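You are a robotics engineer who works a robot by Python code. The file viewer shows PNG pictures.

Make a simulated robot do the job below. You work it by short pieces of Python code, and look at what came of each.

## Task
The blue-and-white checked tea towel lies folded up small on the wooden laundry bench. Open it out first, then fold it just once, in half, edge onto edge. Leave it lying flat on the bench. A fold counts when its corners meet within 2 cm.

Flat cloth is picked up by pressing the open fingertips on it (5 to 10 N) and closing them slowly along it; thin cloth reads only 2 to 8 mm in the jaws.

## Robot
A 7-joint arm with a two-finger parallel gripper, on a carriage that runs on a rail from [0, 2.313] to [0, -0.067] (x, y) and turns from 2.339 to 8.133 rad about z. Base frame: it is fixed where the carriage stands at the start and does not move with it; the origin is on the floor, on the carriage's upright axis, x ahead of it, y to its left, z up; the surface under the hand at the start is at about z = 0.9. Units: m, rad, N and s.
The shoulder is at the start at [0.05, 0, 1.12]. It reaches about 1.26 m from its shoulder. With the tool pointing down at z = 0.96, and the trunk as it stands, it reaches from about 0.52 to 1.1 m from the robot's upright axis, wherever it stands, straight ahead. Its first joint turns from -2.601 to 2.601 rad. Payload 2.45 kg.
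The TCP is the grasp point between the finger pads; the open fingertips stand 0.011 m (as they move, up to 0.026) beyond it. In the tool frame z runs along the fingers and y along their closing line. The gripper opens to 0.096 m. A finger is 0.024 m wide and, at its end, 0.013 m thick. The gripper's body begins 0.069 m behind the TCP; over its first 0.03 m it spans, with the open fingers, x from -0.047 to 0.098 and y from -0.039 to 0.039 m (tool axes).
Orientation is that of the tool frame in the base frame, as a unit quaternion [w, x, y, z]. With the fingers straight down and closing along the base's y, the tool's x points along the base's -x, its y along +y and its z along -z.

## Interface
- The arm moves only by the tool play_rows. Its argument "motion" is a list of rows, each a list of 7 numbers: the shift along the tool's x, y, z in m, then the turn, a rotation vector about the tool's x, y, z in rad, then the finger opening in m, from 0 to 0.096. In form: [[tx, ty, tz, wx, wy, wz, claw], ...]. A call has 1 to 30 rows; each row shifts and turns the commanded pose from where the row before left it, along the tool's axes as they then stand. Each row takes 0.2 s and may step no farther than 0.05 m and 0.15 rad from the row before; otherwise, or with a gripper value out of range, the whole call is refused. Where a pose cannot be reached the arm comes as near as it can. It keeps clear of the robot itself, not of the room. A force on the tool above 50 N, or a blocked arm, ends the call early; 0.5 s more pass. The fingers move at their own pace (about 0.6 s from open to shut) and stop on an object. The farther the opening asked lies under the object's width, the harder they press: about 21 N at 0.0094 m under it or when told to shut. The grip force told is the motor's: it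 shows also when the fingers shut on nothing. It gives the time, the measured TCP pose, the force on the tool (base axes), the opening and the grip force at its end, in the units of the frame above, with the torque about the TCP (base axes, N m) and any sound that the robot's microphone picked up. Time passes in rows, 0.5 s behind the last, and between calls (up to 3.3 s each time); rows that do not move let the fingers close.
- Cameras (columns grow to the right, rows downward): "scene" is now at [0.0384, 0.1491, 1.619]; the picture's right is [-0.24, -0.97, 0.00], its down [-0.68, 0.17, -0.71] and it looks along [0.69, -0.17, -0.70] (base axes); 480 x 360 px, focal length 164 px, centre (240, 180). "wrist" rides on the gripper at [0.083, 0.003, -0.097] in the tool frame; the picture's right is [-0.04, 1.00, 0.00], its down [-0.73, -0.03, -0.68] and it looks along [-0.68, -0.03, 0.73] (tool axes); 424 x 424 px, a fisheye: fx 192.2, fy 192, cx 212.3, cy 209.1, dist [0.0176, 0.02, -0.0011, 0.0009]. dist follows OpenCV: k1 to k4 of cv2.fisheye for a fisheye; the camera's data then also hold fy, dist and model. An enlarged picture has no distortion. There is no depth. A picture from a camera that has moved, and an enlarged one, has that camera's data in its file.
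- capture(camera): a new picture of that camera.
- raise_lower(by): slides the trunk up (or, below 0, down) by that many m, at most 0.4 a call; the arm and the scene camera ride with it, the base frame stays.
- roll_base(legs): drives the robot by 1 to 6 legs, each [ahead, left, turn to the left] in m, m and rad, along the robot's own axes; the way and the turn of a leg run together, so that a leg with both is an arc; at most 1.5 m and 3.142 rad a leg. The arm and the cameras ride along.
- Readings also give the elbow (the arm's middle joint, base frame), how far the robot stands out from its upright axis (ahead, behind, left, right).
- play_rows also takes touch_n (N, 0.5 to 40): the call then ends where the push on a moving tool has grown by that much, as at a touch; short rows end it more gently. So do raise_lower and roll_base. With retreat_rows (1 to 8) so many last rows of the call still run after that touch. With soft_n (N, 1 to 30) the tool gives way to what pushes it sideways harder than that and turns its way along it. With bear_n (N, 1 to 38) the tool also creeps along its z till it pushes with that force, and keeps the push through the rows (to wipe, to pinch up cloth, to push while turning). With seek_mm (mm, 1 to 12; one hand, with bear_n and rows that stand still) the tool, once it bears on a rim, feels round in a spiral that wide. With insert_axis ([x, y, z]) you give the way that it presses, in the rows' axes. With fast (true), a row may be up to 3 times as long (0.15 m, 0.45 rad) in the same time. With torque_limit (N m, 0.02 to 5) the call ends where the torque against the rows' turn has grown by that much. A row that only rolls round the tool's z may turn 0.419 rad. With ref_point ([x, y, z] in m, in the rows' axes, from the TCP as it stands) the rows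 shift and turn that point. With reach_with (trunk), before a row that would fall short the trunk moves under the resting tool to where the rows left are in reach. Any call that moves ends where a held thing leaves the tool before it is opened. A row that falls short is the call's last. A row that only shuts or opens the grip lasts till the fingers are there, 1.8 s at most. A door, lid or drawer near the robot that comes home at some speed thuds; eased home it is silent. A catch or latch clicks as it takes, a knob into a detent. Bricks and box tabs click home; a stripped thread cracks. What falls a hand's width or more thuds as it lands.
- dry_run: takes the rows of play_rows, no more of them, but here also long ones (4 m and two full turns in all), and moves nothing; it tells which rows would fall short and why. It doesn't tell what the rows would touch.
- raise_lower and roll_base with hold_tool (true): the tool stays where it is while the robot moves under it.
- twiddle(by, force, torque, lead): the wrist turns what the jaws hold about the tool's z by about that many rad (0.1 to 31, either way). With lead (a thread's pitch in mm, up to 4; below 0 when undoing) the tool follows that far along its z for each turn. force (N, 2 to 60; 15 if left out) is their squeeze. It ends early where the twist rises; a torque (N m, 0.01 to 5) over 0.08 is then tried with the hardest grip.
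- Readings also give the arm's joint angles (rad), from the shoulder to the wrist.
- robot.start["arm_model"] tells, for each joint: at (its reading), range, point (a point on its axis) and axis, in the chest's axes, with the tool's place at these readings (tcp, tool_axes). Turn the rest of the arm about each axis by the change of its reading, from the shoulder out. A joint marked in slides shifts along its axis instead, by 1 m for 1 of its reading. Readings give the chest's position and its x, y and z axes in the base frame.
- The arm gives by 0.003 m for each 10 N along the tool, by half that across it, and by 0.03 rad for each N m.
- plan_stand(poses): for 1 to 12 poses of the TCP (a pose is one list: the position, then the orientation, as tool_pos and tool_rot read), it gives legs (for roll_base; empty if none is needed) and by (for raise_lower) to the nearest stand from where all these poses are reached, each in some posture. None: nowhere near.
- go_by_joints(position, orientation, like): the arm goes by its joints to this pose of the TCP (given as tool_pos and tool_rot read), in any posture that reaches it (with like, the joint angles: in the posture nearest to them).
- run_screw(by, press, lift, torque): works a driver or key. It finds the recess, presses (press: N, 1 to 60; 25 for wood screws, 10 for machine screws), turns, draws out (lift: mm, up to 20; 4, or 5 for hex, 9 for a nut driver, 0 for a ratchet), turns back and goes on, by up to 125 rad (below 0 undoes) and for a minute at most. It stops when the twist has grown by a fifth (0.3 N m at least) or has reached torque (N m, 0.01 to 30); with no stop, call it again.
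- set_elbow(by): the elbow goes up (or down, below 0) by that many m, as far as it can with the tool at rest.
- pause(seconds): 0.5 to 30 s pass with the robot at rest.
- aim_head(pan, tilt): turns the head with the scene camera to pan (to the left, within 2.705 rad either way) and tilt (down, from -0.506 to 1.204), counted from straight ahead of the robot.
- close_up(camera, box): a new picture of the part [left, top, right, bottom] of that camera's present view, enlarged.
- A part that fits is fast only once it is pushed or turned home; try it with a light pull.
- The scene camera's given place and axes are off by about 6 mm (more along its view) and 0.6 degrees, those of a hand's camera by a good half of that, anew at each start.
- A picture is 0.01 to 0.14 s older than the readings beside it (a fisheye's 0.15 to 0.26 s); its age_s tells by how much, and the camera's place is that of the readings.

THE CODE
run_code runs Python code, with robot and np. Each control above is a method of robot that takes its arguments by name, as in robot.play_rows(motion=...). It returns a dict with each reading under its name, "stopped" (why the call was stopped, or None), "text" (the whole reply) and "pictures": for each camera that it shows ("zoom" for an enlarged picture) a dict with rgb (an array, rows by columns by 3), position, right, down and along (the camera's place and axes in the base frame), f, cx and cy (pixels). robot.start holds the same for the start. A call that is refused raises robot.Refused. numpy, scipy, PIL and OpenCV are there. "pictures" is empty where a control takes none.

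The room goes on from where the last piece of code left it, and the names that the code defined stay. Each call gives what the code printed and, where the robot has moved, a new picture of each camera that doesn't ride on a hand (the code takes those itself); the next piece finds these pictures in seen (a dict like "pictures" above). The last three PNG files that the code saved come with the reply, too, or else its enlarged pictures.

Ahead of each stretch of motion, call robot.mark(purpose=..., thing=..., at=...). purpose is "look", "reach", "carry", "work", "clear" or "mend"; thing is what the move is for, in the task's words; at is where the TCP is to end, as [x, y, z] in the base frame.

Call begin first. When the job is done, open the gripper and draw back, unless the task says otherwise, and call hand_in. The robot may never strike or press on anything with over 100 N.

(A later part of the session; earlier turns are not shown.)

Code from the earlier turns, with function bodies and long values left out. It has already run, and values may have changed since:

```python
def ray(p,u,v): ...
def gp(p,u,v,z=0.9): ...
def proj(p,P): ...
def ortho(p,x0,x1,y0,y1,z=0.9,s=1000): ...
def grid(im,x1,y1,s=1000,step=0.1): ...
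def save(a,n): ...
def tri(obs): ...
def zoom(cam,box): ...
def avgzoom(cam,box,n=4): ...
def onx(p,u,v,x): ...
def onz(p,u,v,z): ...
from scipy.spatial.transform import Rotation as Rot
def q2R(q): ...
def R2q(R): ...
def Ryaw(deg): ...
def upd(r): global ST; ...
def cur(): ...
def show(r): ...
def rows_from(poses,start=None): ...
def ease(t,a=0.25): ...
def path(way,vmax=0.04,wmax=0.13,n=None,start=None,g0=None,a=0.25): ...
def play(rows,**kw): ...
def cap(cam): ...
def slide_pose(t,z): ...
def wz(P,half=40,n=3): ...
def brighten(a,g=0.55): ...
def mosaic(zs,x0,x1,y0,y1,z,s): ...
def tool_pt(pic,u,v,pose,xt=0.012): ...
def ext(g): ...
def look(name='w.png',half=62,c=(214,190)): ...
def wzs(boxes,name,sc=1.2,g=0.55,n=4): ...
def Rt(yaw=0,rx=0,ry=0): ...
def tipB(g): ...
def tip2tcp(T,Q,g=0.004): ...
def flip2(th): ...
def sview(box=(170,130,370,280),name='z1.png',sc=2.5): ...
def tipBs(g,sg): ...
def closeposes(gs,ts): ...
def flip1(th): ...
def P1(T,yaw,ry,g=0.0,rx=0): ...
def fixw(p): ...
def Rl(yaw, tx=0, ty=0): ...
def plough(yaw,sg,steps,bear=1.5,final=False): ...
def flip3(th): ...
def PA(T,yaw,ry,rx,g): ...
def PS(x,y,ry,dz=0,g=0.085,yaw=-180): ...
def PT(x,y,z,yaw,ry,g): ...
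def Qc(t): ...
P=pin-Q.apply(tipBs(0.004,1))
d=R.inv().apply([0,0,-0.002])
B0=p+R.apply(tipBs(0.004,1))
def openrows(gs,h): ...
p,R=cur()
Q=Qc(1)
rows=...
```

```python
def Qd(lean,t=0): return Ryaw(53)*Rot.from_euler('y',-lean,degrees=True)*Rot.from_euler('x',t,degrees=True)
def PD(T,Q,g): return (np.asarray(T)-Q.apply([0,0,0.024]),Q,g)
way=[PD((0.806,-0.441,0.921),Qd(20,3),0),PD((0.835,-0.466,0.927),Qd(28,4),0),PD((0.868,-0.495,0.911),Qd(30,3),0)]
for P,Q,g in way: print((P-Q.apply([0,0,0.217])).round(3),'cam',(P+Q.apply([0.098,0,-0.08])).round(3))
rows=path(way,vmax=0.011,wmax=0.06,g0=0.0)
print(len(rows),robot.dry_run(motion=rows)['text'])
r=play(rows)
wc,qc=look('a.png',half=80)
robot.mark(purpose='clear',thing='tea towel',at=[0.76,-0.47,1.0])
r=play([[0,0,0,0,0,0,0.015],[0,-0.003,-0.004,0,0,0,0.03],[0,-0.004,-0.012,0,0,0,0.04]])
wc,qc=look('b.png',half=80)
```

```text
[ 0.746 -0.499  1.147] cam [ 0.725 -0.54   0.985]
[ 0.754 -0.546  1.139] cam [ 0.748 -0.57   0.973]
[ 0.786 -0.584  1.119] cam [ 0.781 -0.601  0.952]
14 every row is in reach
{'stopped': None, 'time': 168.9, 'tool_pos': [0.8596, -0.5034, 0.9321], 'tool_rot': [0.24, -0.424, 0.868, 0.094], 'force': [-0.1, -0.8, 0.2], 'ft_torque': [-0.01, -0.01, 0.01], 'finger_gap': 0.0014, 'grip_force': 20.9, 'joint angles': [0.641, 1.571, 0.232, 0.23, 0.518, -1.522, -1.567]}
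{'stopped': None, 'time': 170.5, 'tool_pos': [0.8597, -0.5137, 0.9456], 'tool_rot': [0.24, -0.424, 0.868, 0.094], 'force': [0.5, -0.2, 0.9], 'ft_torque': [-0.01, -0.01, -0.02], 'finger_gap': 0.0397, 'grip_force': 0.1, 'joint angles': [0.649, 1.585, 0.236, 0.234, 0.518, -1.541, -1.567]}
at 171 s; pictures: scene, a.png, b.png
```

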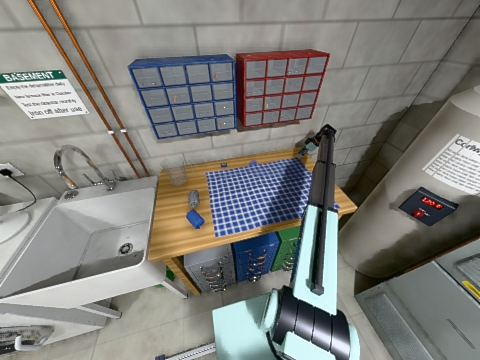

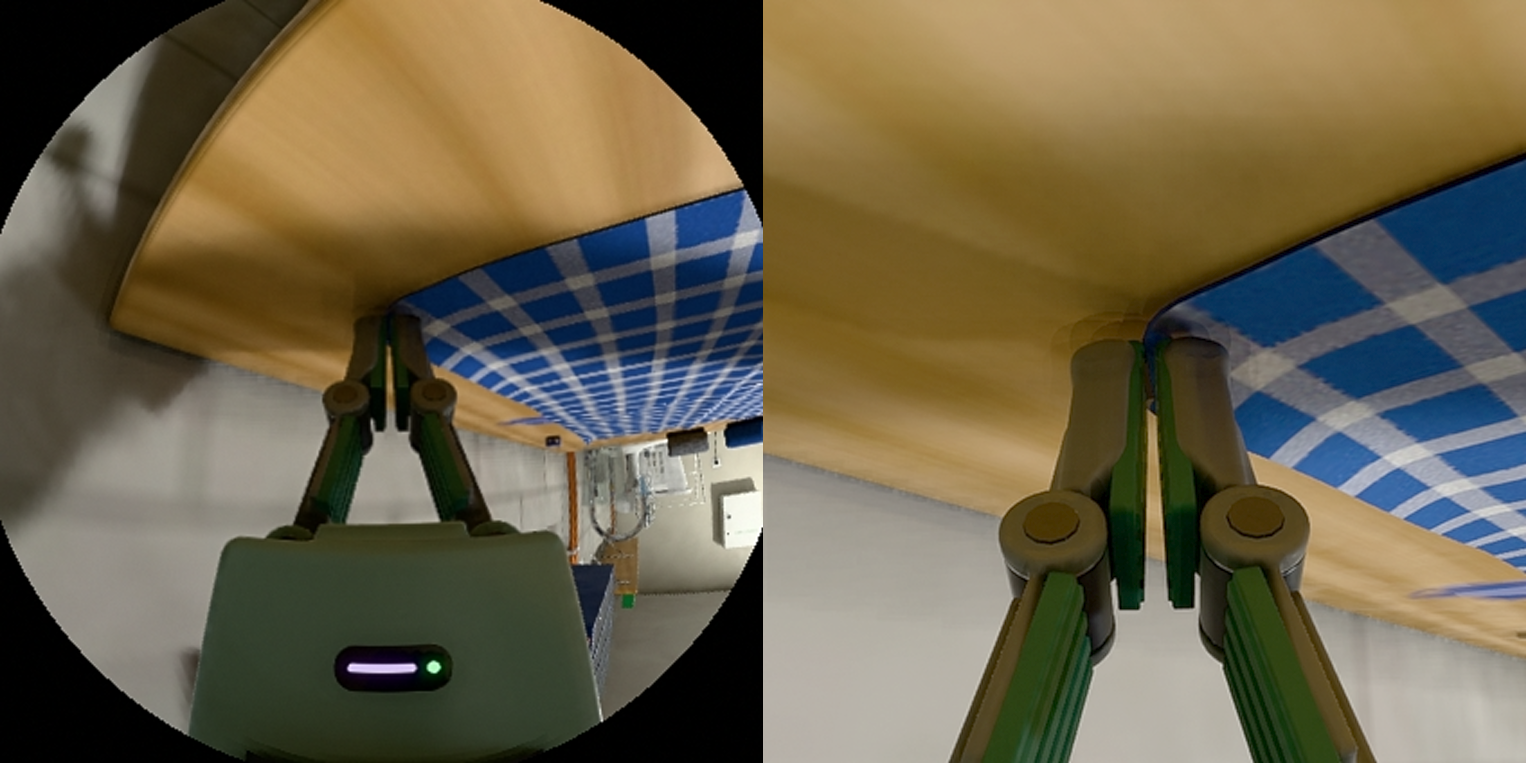

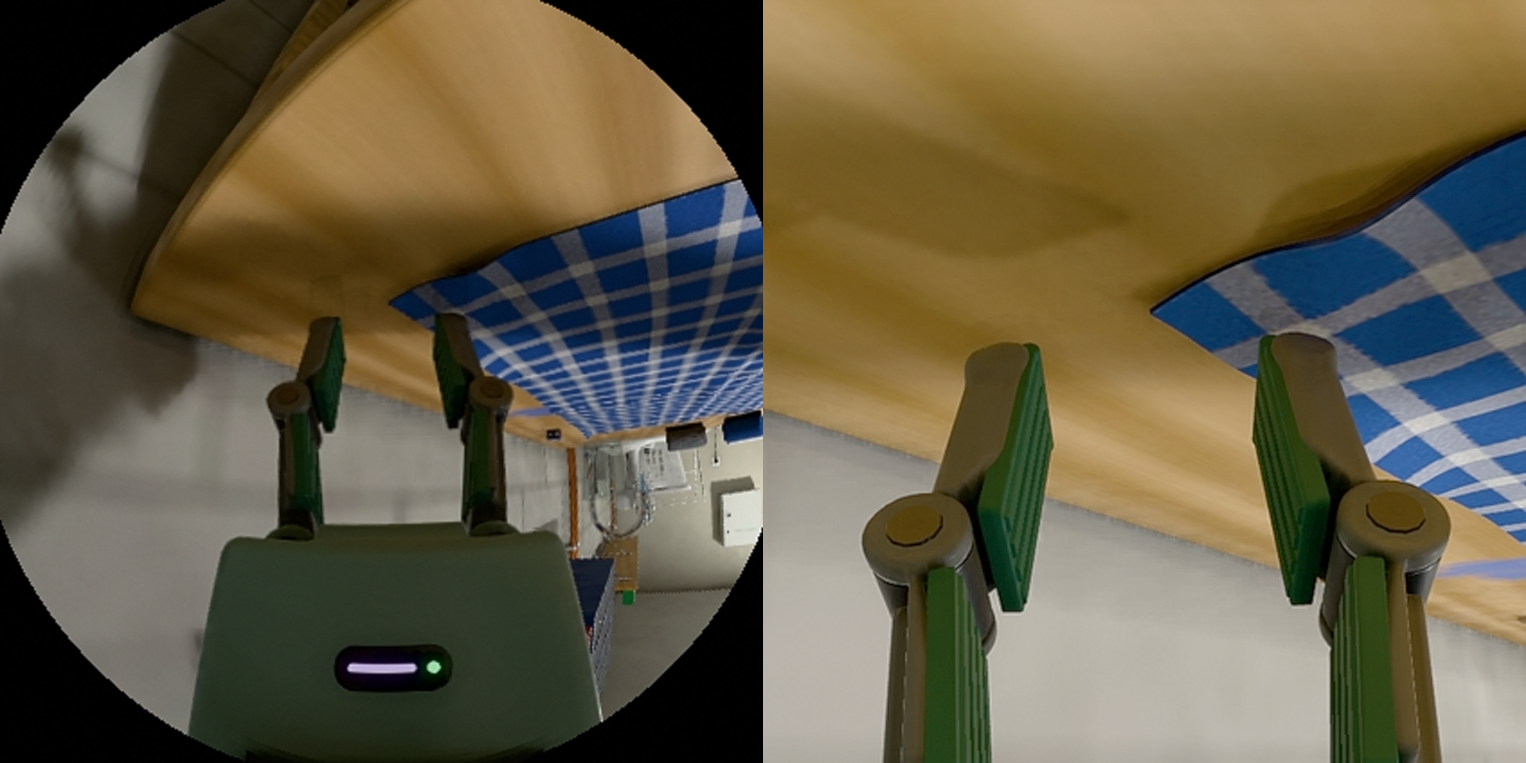

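```python
FR=gp(fixw(wc),389/1.8,302/1.8,0.902);print('far right',FR)
robot.mark(purpose='reach',thing='front left corner of the tea towel',at=[0.44,0.14,0.928])
way=[(np.array([0.82,-0.515,0.975]),Qd(30,2),0.04),(np.array([0.70,-0.46,1.04]),Qd(14,0),0.04),(np.array([0.58,-0.33,1.07]),Ryaw(50),0.04)]
for P,Q,g in way: print((P-Q.apply([0,0,0.217])).round(3))
rows=path(way,vmax=0.04,wmax=0.12,a=0.2)
print(len(rows),robot.dry_run(motion=rows)['text'])
r=play(rows)
wc,qc=look('b.png',half=100);sq=sview((170,130,370,280))
save(grid(ortho(fixw(wc),0.35,0.98,-0.62,0.25,z=0.902,s=1500),0.98,0.25,s=1500,step=0.05),'o0.png')
```

```text
far right [ 0.87541002 -0.49727555  0.902     ]
[ 0.749 -0.597  1.163]
[ 0.668 -0.502  1.251]
[ 0.58  -0.33   1.287]
12 every row is in reach
{'stopped': None, 'time': 173.4, 'tool_pos': [0.5805, -0.3308, 1.0681], 'tool_rot': [0.001, -0.422, 0.907, -0.001], 'force': [0.8, 0.2, 0.2], 'ft_torque': [0.01, 0.03, 0.0], 'finger_gap': 0.0397, 'grip_force': 0.0, 'joint angles': [0.515, 1.836, 0.087, 0.086, -0.002, -1.833, -1.393]}
at 173 s; pictures: scene, b.png, z1.png, o0.png
```

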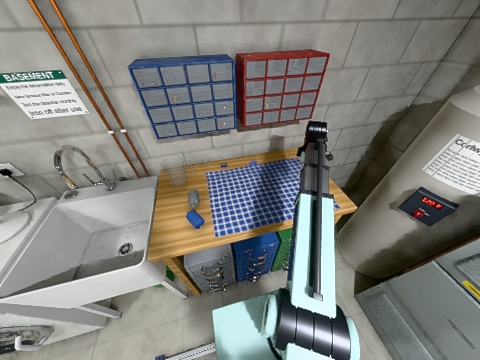

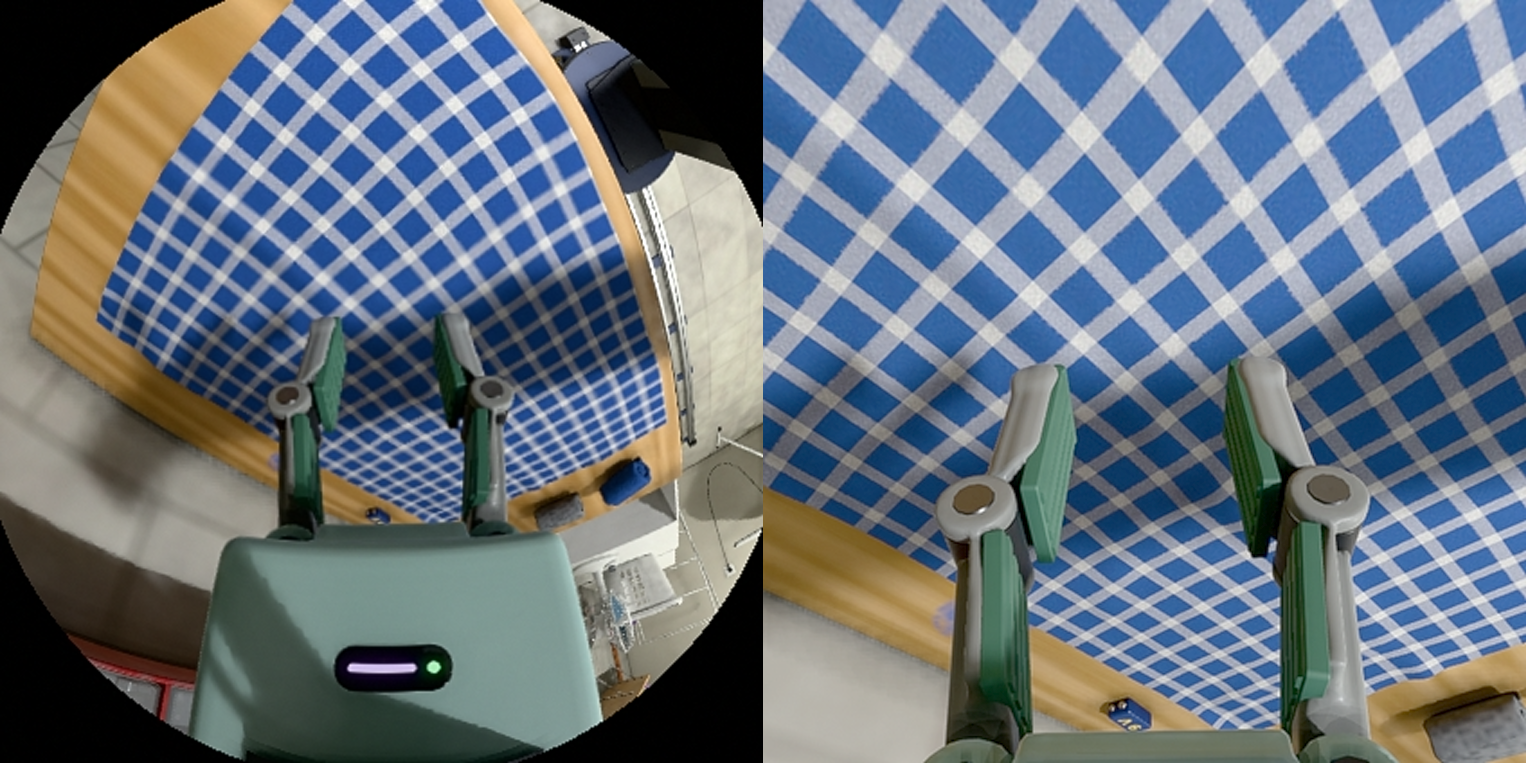

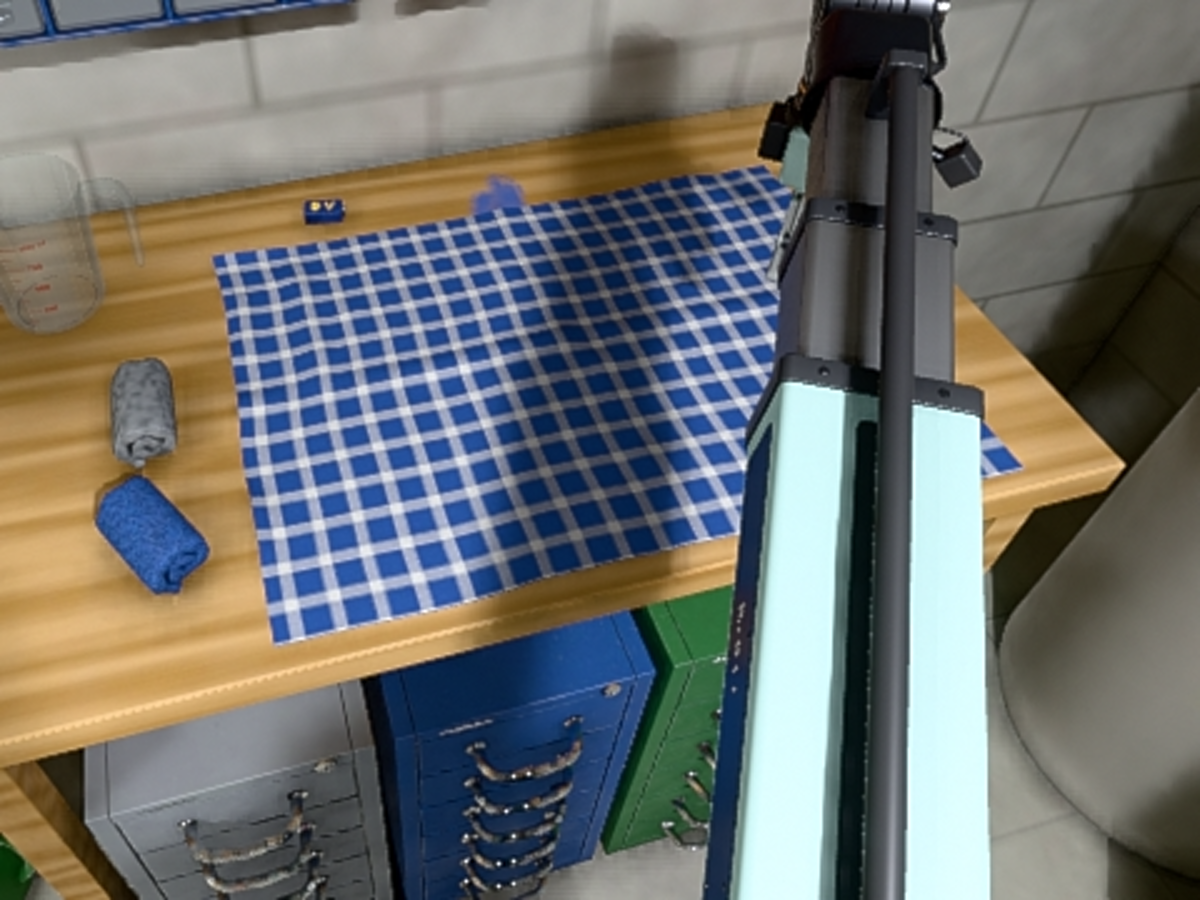

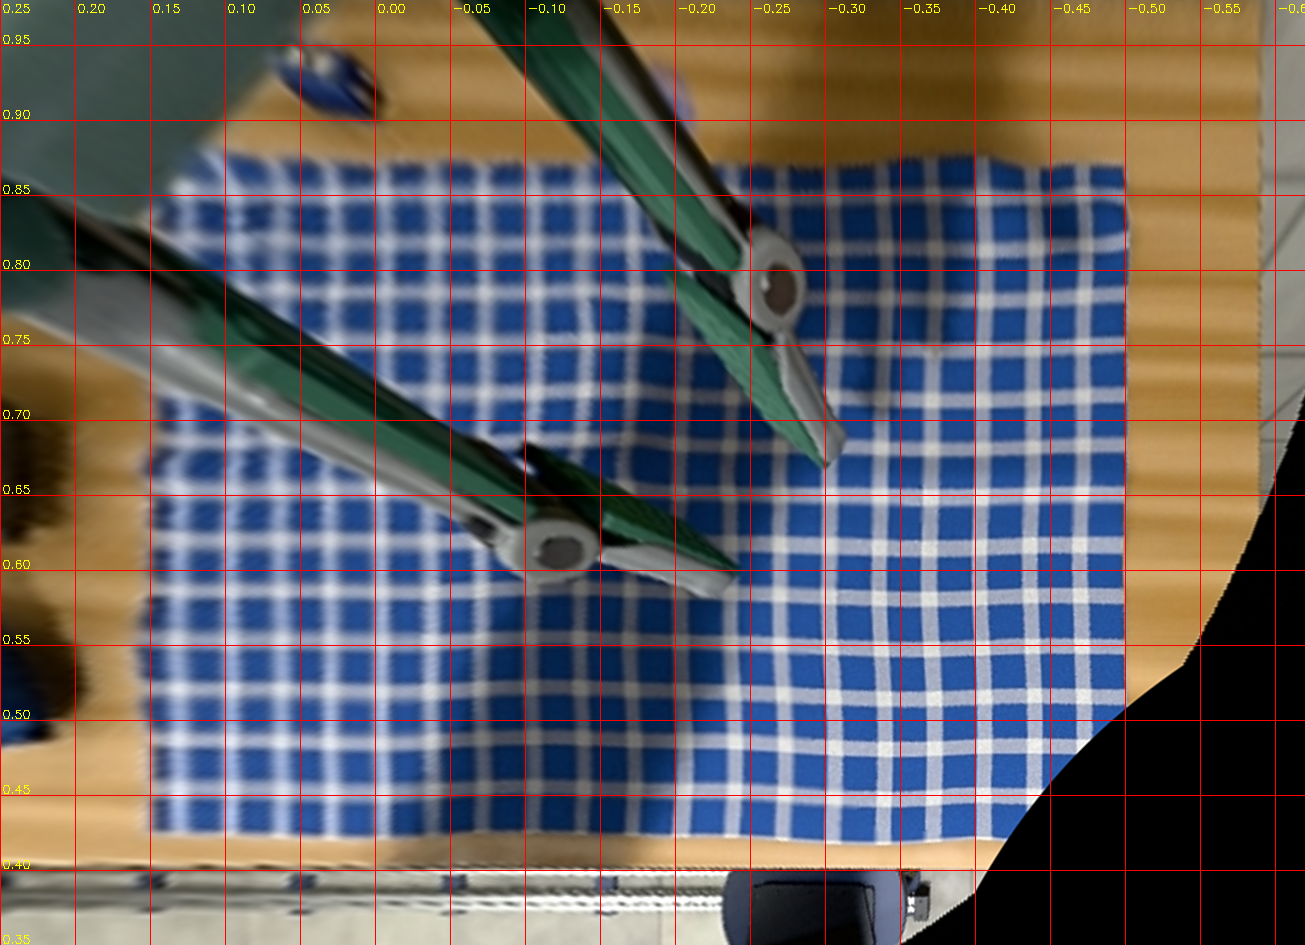

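```python
def QQ(yaw,ty=0,tx=0): return Ryaw(yaw)*Rot.from_euler('y',ty,degrees=True)*Rot.from_euler('x',tx,degrees=True)
def PP(T,Q,g): return (np.asarray(T,float)-Q.apply([0,0,ext(g)]),Q,g)
way=[PP((0.53,-0.08,1.0),QQ(47,6),0.04),PP((0.455,0.11,0.95),QQ(45,18),0.04),PP((0.435,0.141,0.918),QQ(45,20),0.04)]
for P,Q,g in way: print((P-Q.apply([0,0,0.217])).round(3))
rows=path(way,vmax=0.04,wmax=0.12,a=0.25)
print(len(rows),robot.dry_run(motion=rows)['text'])
r=play(rows)
wc,qc=look('b.png',half=60)
```

```text
[ 0.547 -0.061  1.241]
[0.508 0.163 1.181]
[0.494 0.2   1.146]
18 every row is in reach
{'stopped': None, 'time': 177.5, 'tool_pos': [0.4394, 0.1484, 0.9434], 'tool_rot': [-0.159, -0.378, 0.91, -0.065], 'force': [-0.3, 0.3, 0.3], 'ft_torque': [-0.02, -0.01, -0.04], 'finger_gap': 0.0397, 'grip_force': 0.0, 'joint angles': [-0.482, 1.625, 0.019, 0.017, -0.11, -1.953, -0.335]}
at 177 s; pictures: scene, b.png
```

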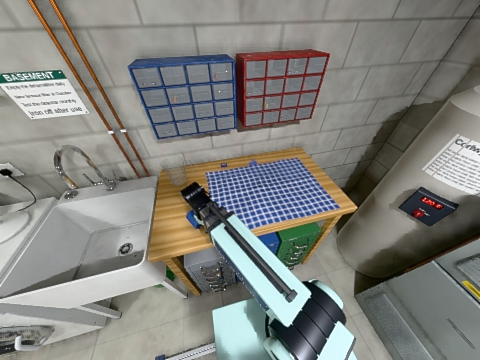

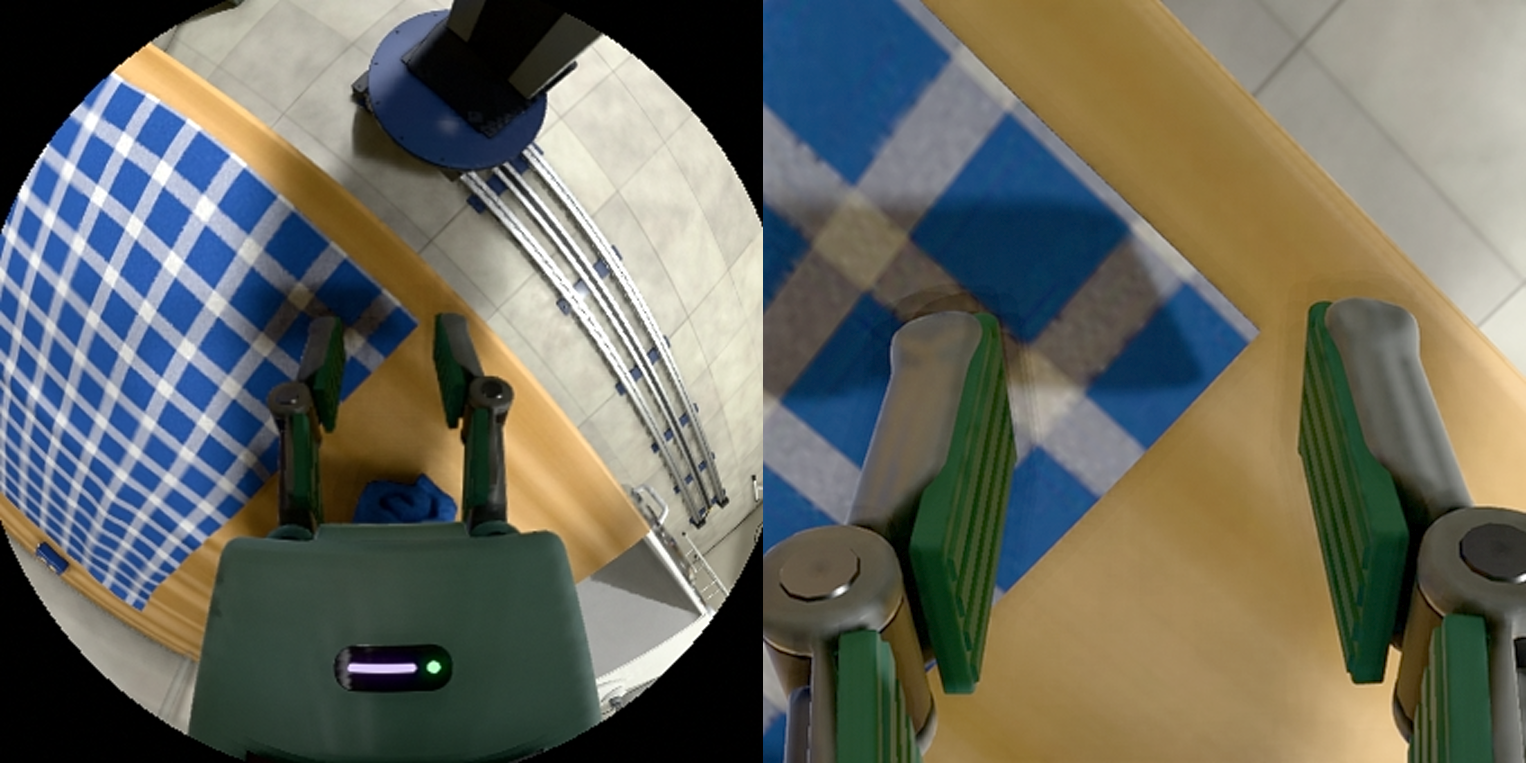

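```python
NL=gp(fixw(qc),(1260-763)/1.8,335/1.8,0.901);print('near left',NL)
Q=QQ(45,19)
Tc=np.r_[NL[:2]+0.017*np.array([0.707,-0.707]),0.909]+0.003*np.array([-0.707,-0.707,0])
print(Tc)
r=play(path([PP(Tc,Q,0.04)],vmax=0.006,wmax=0.03))
p,R=cur();d=R.inv().apply([0,0,-0.002])
r=play([[*map(float,d),0,0,0,0.04]]*8,touch_n=2.5)
robot.mark(purpose='work',thing='front left corner of the tea towel',at=[float(v) for v in cur()[0]])
rows=[[0,0,0,0,0,0,0.04]]*2+[[0,-0.002,0,0,0,0,g] for g in (0.036,0.032,0.028,0.024,0.02)]+[[0,0,0,0,0,0,0.02]]
r=play(rows,bear_n=4)
wc,qc=look('b.png',half=50)
```

```text
near left [0.42258461 0.15345841 0.901     ]
[0.43248261 0.13931841 0.909     ]
{'stopped': None, 'time': 178.4, 'tool_pos': [0.4389, 0.1435, 0.9339], 'tool_rot': [-0.154, -0.378, 0.911, -0.064], 'force': [0.0, -0.4, 0.0], 'ft_torque': [0.0, 0.01, -0.05], 'finger_gap': 0.0397, 'grip_force': 0.1, 'joint angles': [-0.473, 1.607, 0.017, 0.016, -0.11, -1.923, -0.34]}
{'stopped': "stopped in row 4: the force on the tool changed by as much as was asked; the commanded pose now lies on the row's line, as far along as the tool got", 'time': 179.8, 'tool_pos': [0.4399, 0.1426, 0.9302], 'tool_rot': [-0.152, -0.378, 0.911, -0.063], 'force': [-0.2, 0.0, 1.0], 'ft_torque': [-0.05, -0.02, 0.01], 'finger_gap': 0.0397, 'grip_force': 0.0, 'joint angles': [-0.473, 1.6, 0.016, 0.016, -0.112, -1.915, -0.339]}
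{'stopped': None, 'time': 181.7, 'tool_pos': [0.4467, 0.1371, 0.9294], 'tool_rot': [-0.153, -0.378, 0.911, -0.065], 'force': [0.3, 0.1, 4.3], 'ft_torque': [-0.02, -0.02, 0.04], 'finger_gap': 0.0196, 'grip_force': 0.1, 'joint angles': [-0.454, 1.6, 0.019, 0.017, -0.119, -1.913, -0.361]}
at 182 s; pictures: scene, b.png
```

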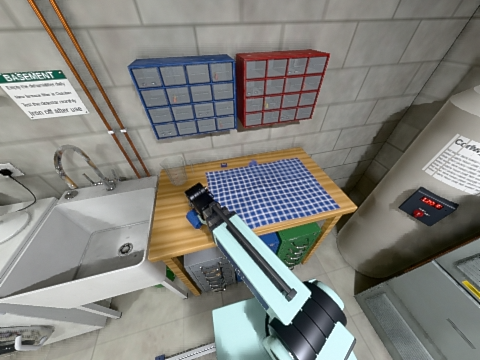

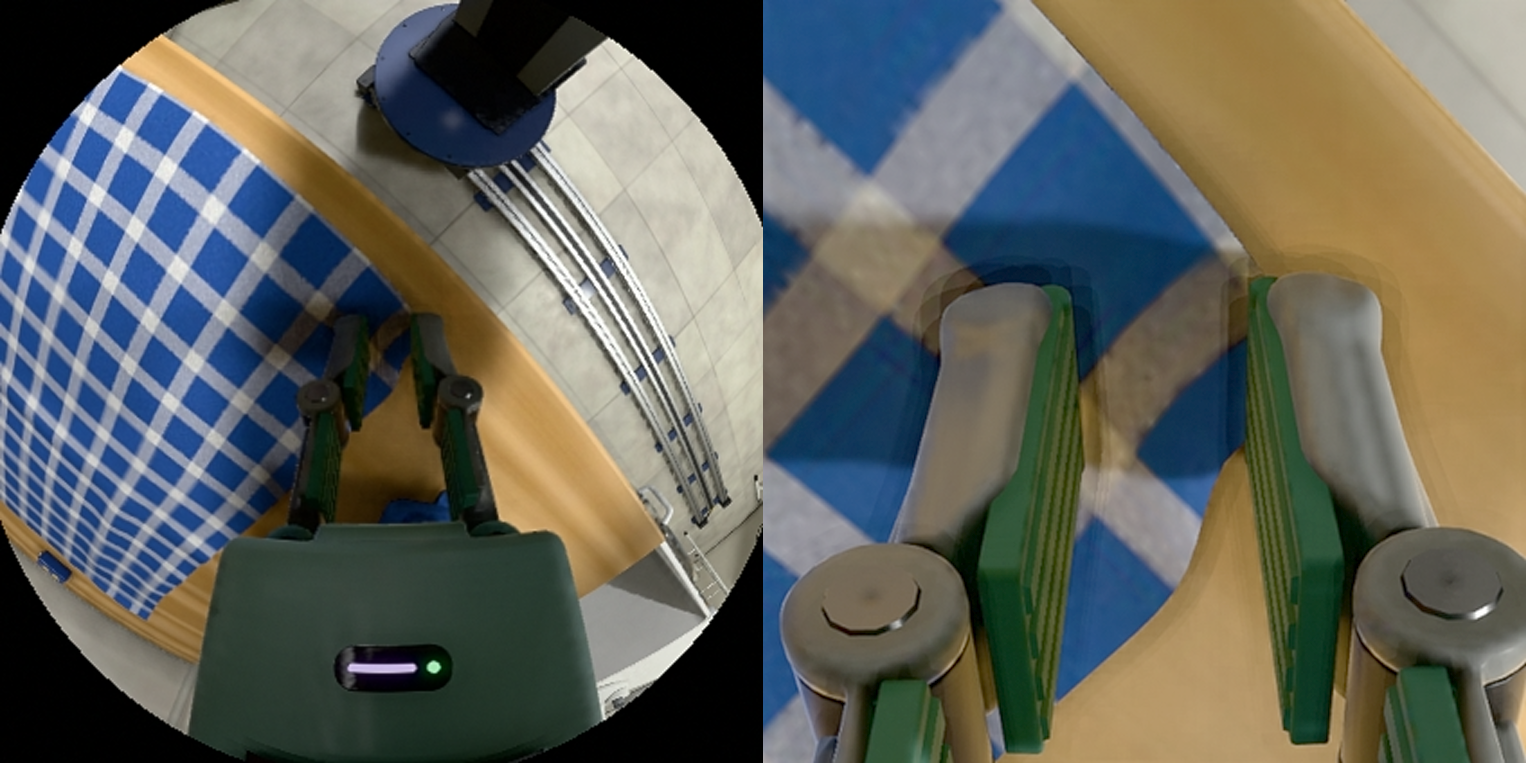

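```python
rows=[[0,0,0,0,0,0,0.02]]*2+[[0,-0.00175,0,0,0,0,g] for g in (0.0165,0.013,0.0095,0.006)]+[[0,0,0,0,0,0,0.006]]
r=play(rows,bear_n=6)
wc,qc=look('a.png',half=40)
r=play([[0,0,0,0,0,0,0.0]]*2,bear_n=6)
wc,qc=look('b.png',half=40)
```

```text
{'stopped': None, 'time': 183.3, 'tool_pos': [0.4493, 0.1311, 0.929], 'tool_rot': [-0.156, -0.379, 0.91, -0.065], 'force': [-1.4, 0.7, 5.5], 'ft_torque': [0.01, 0.0, -0.01], 'finger_gap': 0.0038, 'grip_force': 0.1, 'joint angles': [-0.44, 1.597, 0.019, 0.019, -0.122, -1.915, -0.377]}
{'stopped': None, 'time': 184.3, 'tool_pos': [0.4494, 0.131, 0.9288], 'tool_rot': [-0.156, -0.375, 0.912, -0.065], 'force': [-1.1, 0.3, 5.6], 'ft_torque': [-0.02, -0.05, 0.01], 'finger_gap': 0.0024, 'grip_force': 21.1, 'joint angles': [-0.44, 1.597, 0.019, 0.019, -0.12, -1.915, -0.368]}
at 184 s; pictures: scene, a.png, b.png
```

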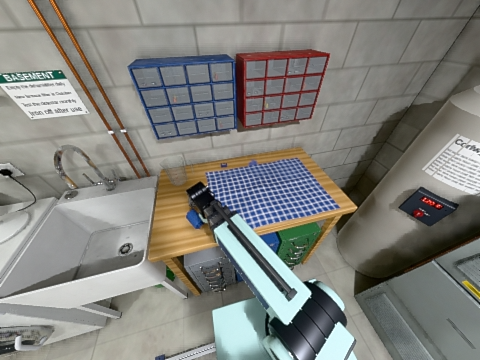

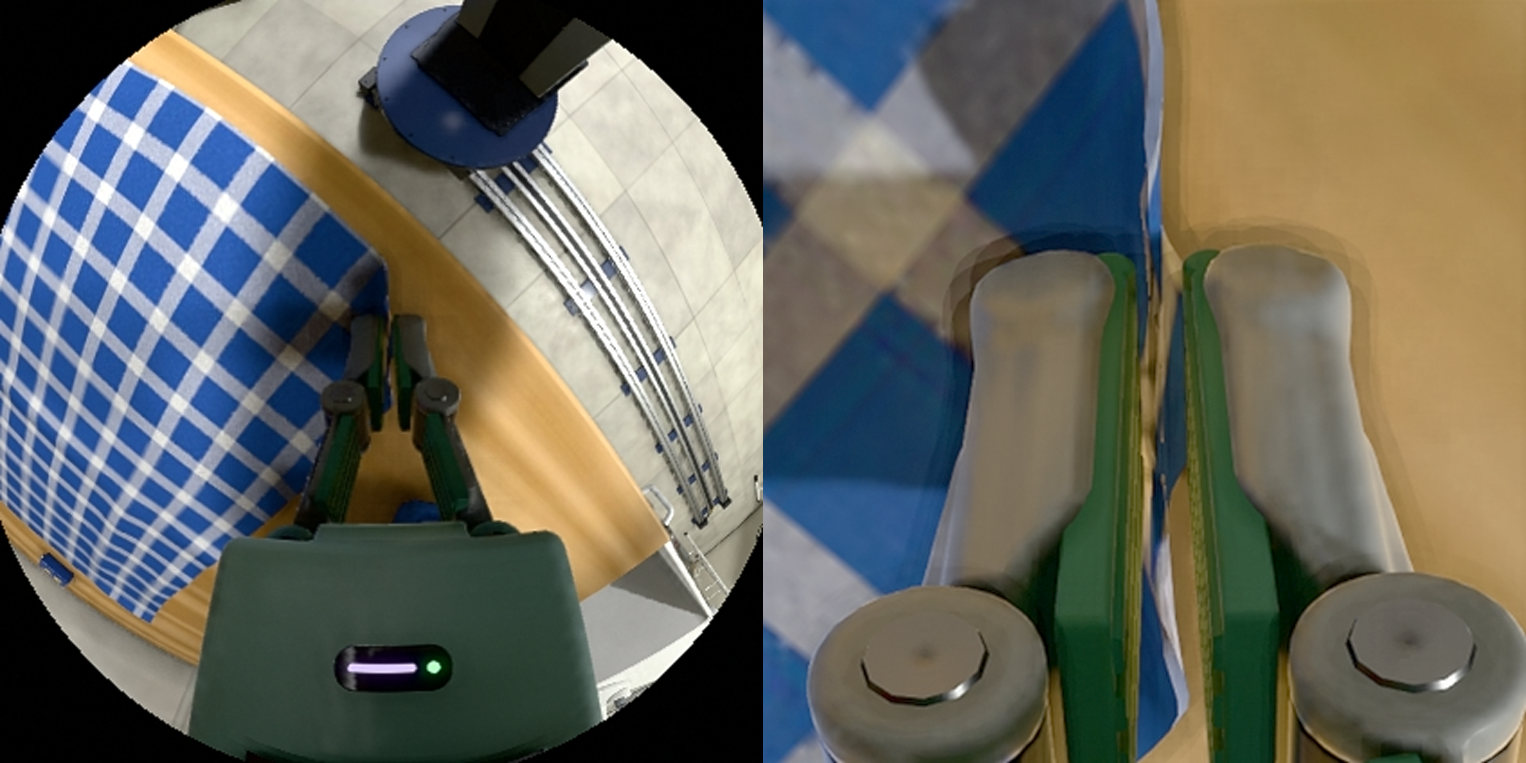

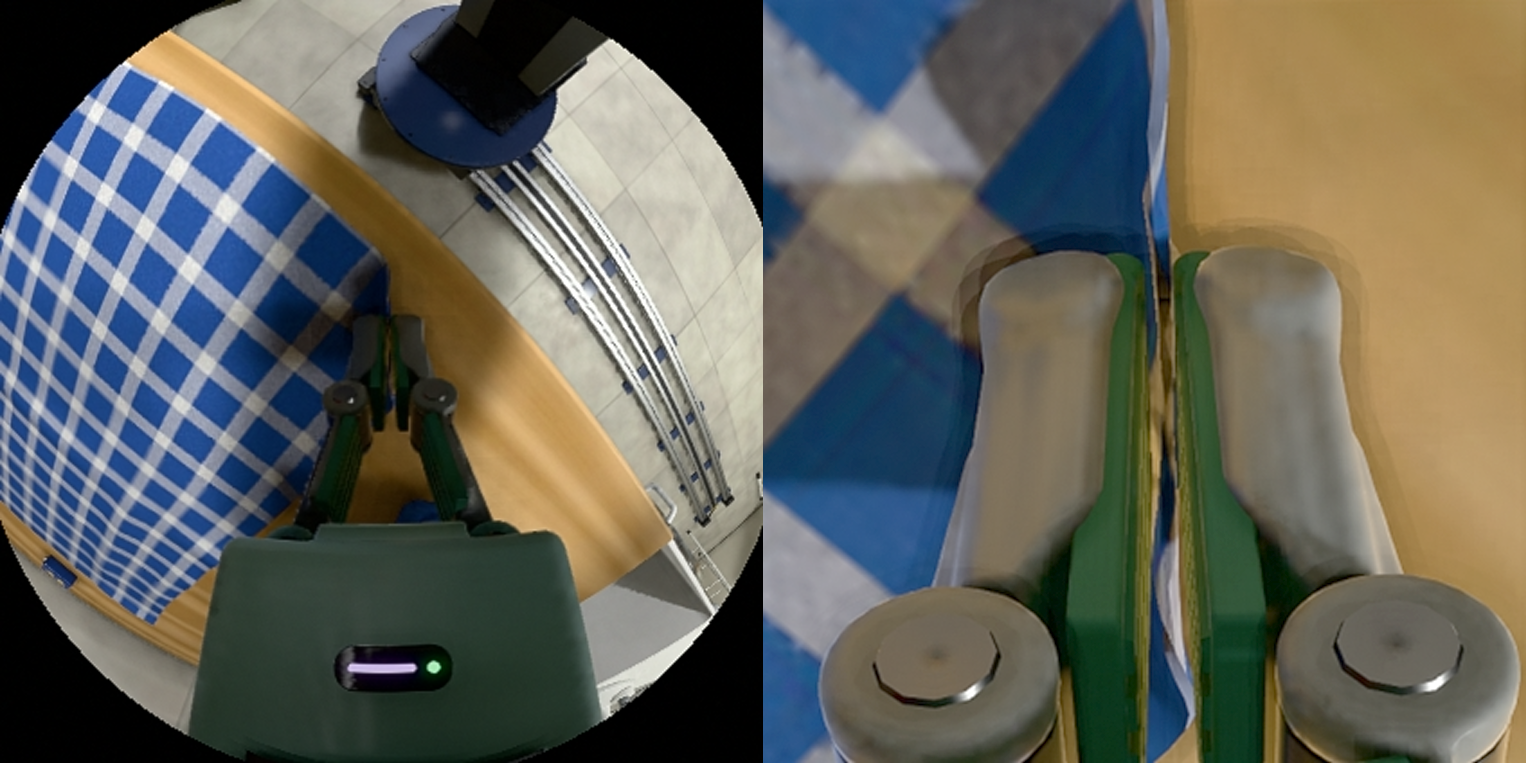

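```python
def tipP(T,Q): return (np.asarray(T,float)-Q.apply([0,0,0.024]),Q,0.0)
way=[tipP((0.452,0.118,0.94),QQ(44,16)),
     tipP((0.485,0.07,1.005),QQ(36,7,3)),
     tipP((0.512,-0.02,1.06),QQ(22,0,2)),
     tipP((0.505,-0.15,1.10),QQ(2,-2,-6)),
     tipP((0.475,-0.28,1.09),QQ(-20,0,-15)),
     tipP((0.452,-0.385,1.03),QQ(-37,0,-25)),
     tipP((0.445,-0.44,0.975),QQ(-44,0,-32))]
rows=path(way,vmax=0.034,wmax=0.13,g0=0.0,a=0.2)
print(len(rows),robot.dry_run(motion=rows[:30])['text'])
print(robot.dry_run(motion=rows_from(way+[tipP((0.441,-0.471,0.918),QQ(-45,0,-35))]))['text'])
```

```text
27 every row is in reach
every row is in reach
at 184 s; pictures: scene
```

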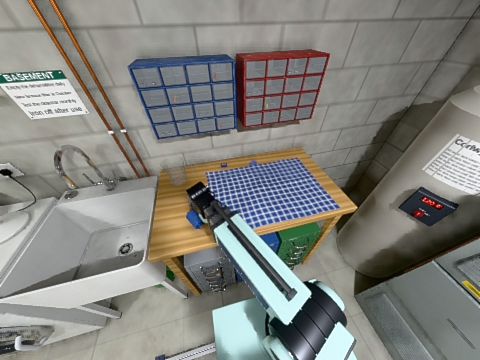

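```python
robot.mark(purpose='work',thing='tea towel (fold in half, front corner)',at=[0.432,-0.48,0.938])
r=play(rows)
wc,qc=look('b.png',half=100);sq=sview((170,130,370,280))
save(grid(ortho(fixw(wc),0.35,0.98,-0.62,0.1,z=0.902,s=1500),0.98,0.1,s=1500,step=0.05),'o0.png')
```

```text
{'stopped': None, 'time': 190.1, 'tool_pos': [0.4377, -0.4494, 0.9895], 'tool_rot': [0.105, 0.358, 0.891, 0.258], 'force': [-0.4, 0.2, -0.1], 'ft_torque': [-0.01, 0.0, 0.02], 'finger_gap': 0.0024, 'grip_force': 20.9, 'joint angles': [1.018, 1.66, 0.068, 0.066, 0.557, -1.782, -0.171]}
at 191 s; pictures: scene, b.png, z1.png, o0.png
```

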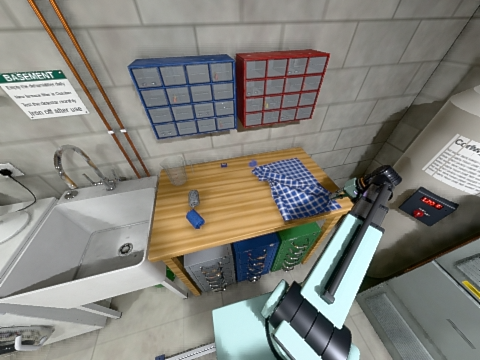

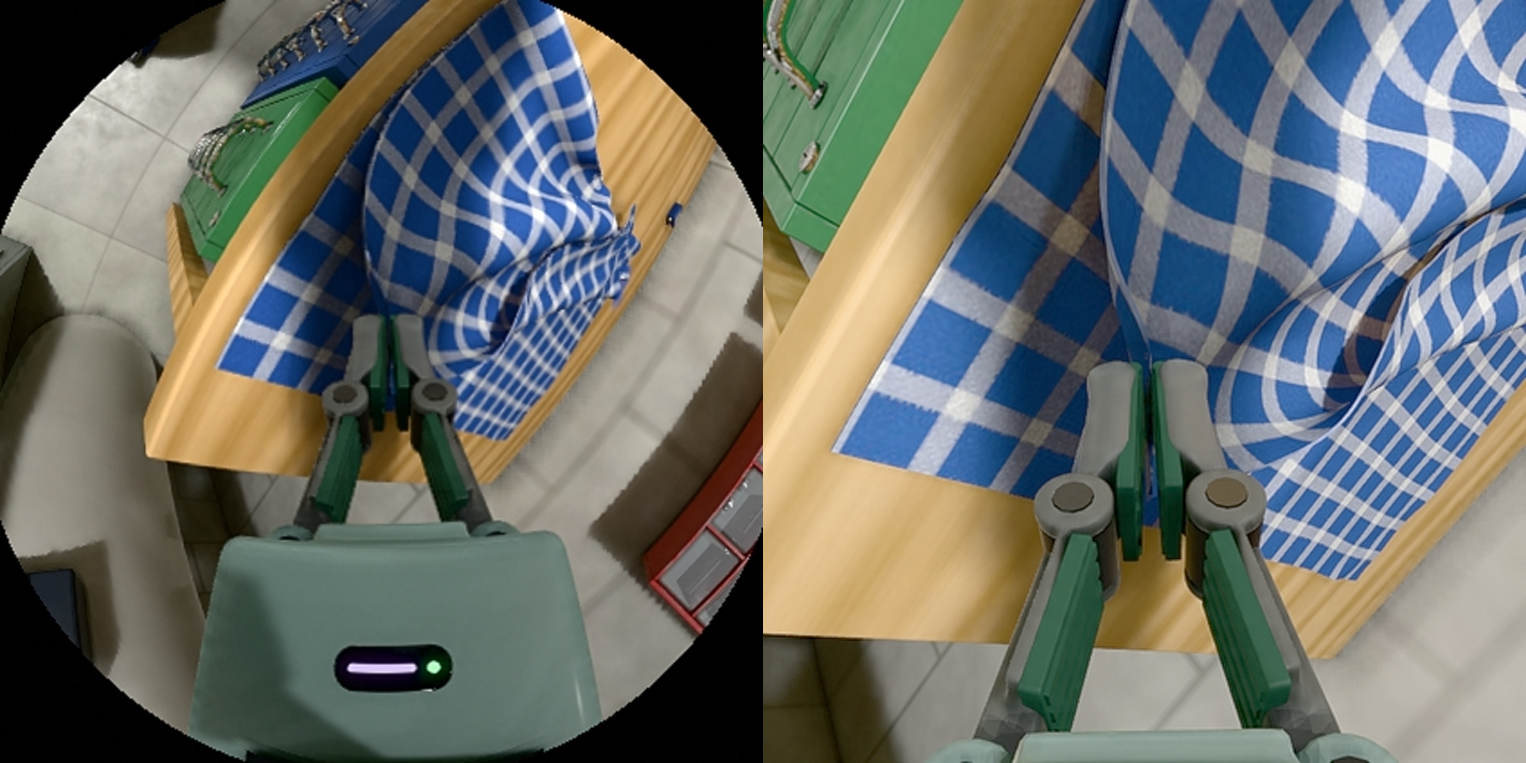

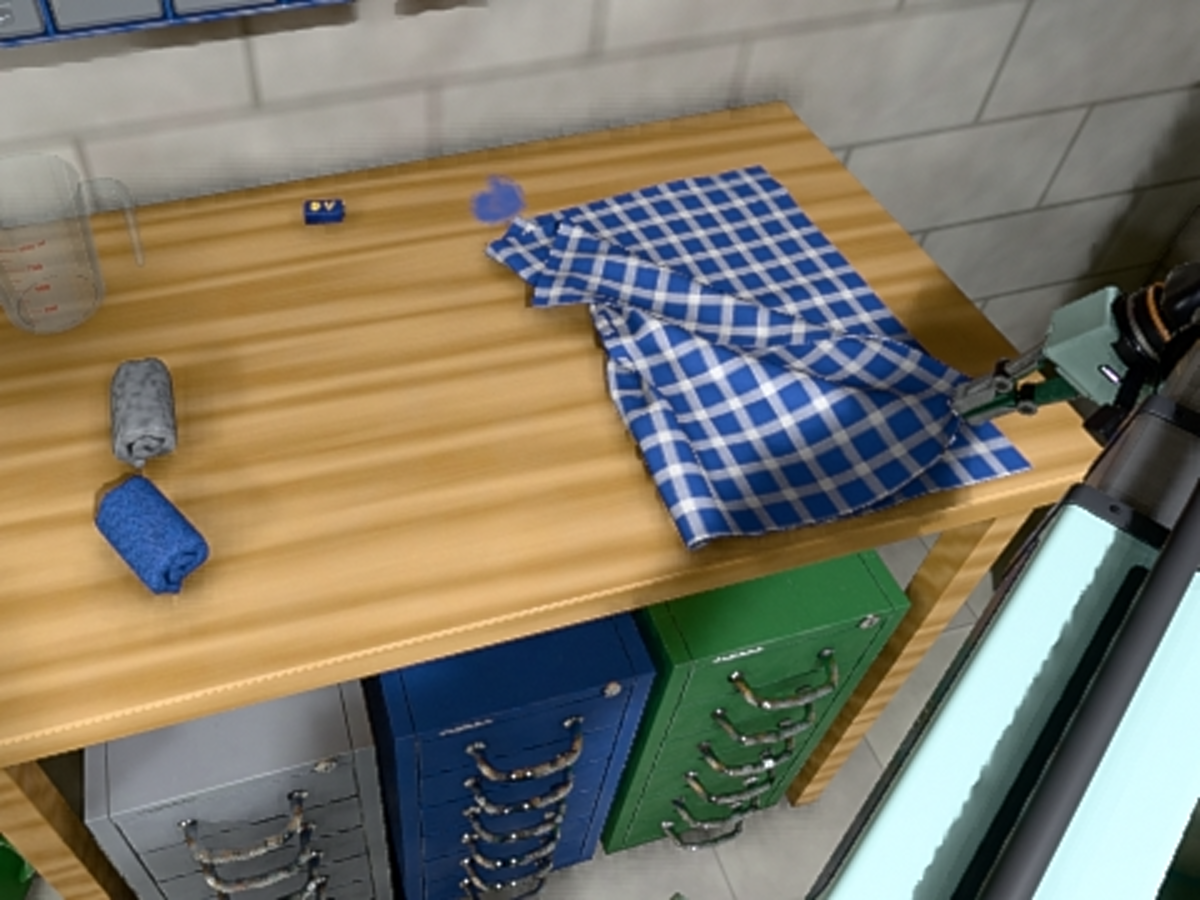

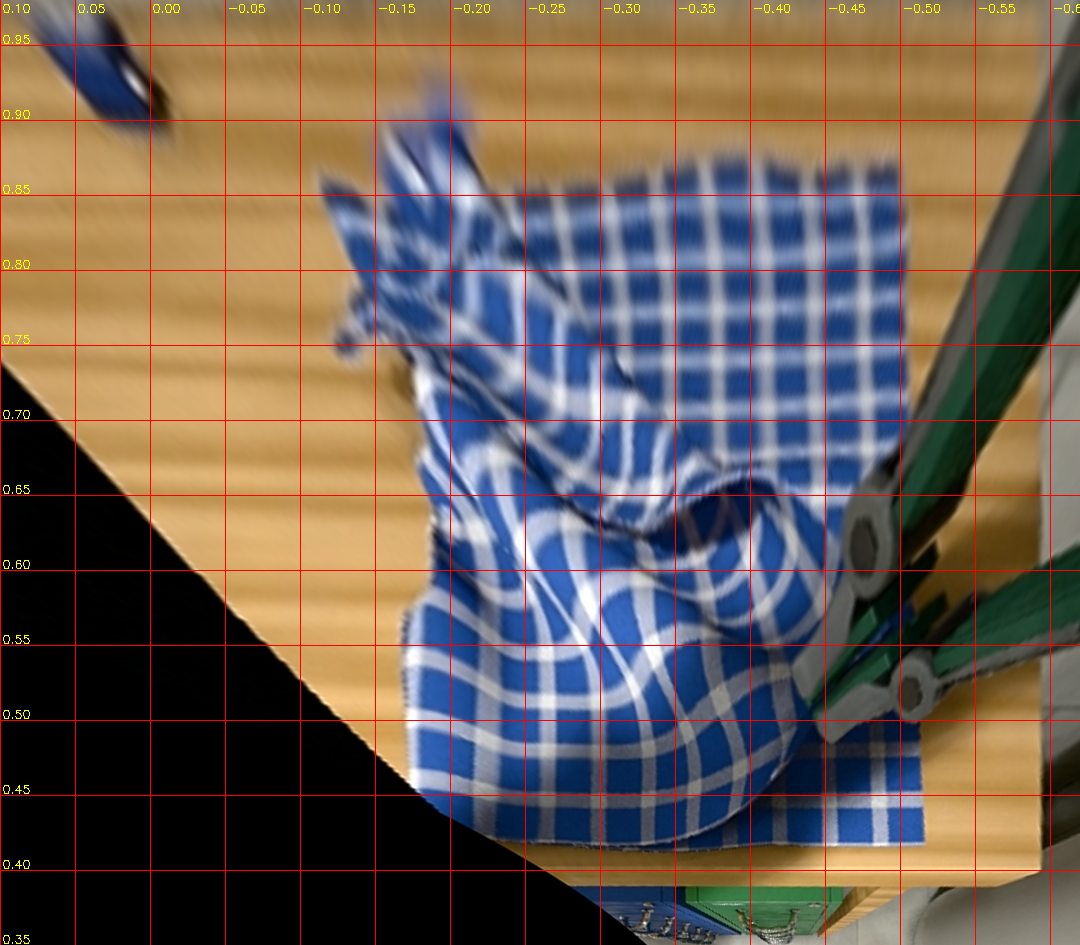

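```python
NR=gp(fixw(qc),(833-763)/1.8,451/1.8,0.901);print('near right',NR)
Q=QQ(-45,0,-36)
way=[tipP((0.444,-0.464,0.942),QQ(-45,0,-35)),tipP((NR[0]+0.025,NR[1]+0.033,0.917),Q)]
r=play(path(way,vmax=0.012,g0=0.0))
wc,qc=look('a.png',half=80)
robot.mark(purpose='clear',thing='tea towel',at=[0.40,-0.52,0.97])
p,R=cur()
rows=[[0,0.003,-0.001,0,0,0,0.012],[0,0.004,-0.003,0,0,0,0.024]]
st=(p+R.apply([0,0.007,-0.004]),R)
out=np.array([-0.707,-0.707,0])
rows+=path([(st[0]+0.025*out+[0,0,0.012],R,0.034),(st[0]+0.04*out+[0,0,0.04],R,0.04)],vmax=0.014,g0=0.024,start=st)
print(robot.dry_run(motion=rows)['text'])
r=play(rows)
wc,qc=look('b.png',half=80);sq=sview((230,140,370,245))
```

```text
near right [ 0.41859612 -0.51717269  0.901     ]
{'stopped': None, 'time': 192.9, 'tool_pos': [0.4356, -0.4938, 0.9371], 'tool_rot': [0.114, 0.365, 0.879, 0.285], 'force': [-0.1, 0.7, -0.4], 'ft_torque': [-0.01, 0.0, 0.04], 'finger_gap': 0.0024, 'grip_force': 21.5, 'joint angles': [1.077, 1.56, 0.086, 0.086, 0.602, -1.74, -0.246]}
every row is in reach
{'stopped': None, 'time': 195.2, 'tool_pos': [0.4106, -0.5215, 0.9856], 'tool_rot': [0.116, 0.364, 0.879, 0.284], 'force': [0.7, -1.2, -0.4], 'ft_torque': [0.02, 0.02, -0.01], 'finger_gap': 0.04, 'grip_force': 0.1, 'joint angles': [1.131, 1.634, 0.093, 0.093, 0.6, -1.831, -0.25]}
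at 195 s; pictures: scene, a.png, b.png, z1.png
```

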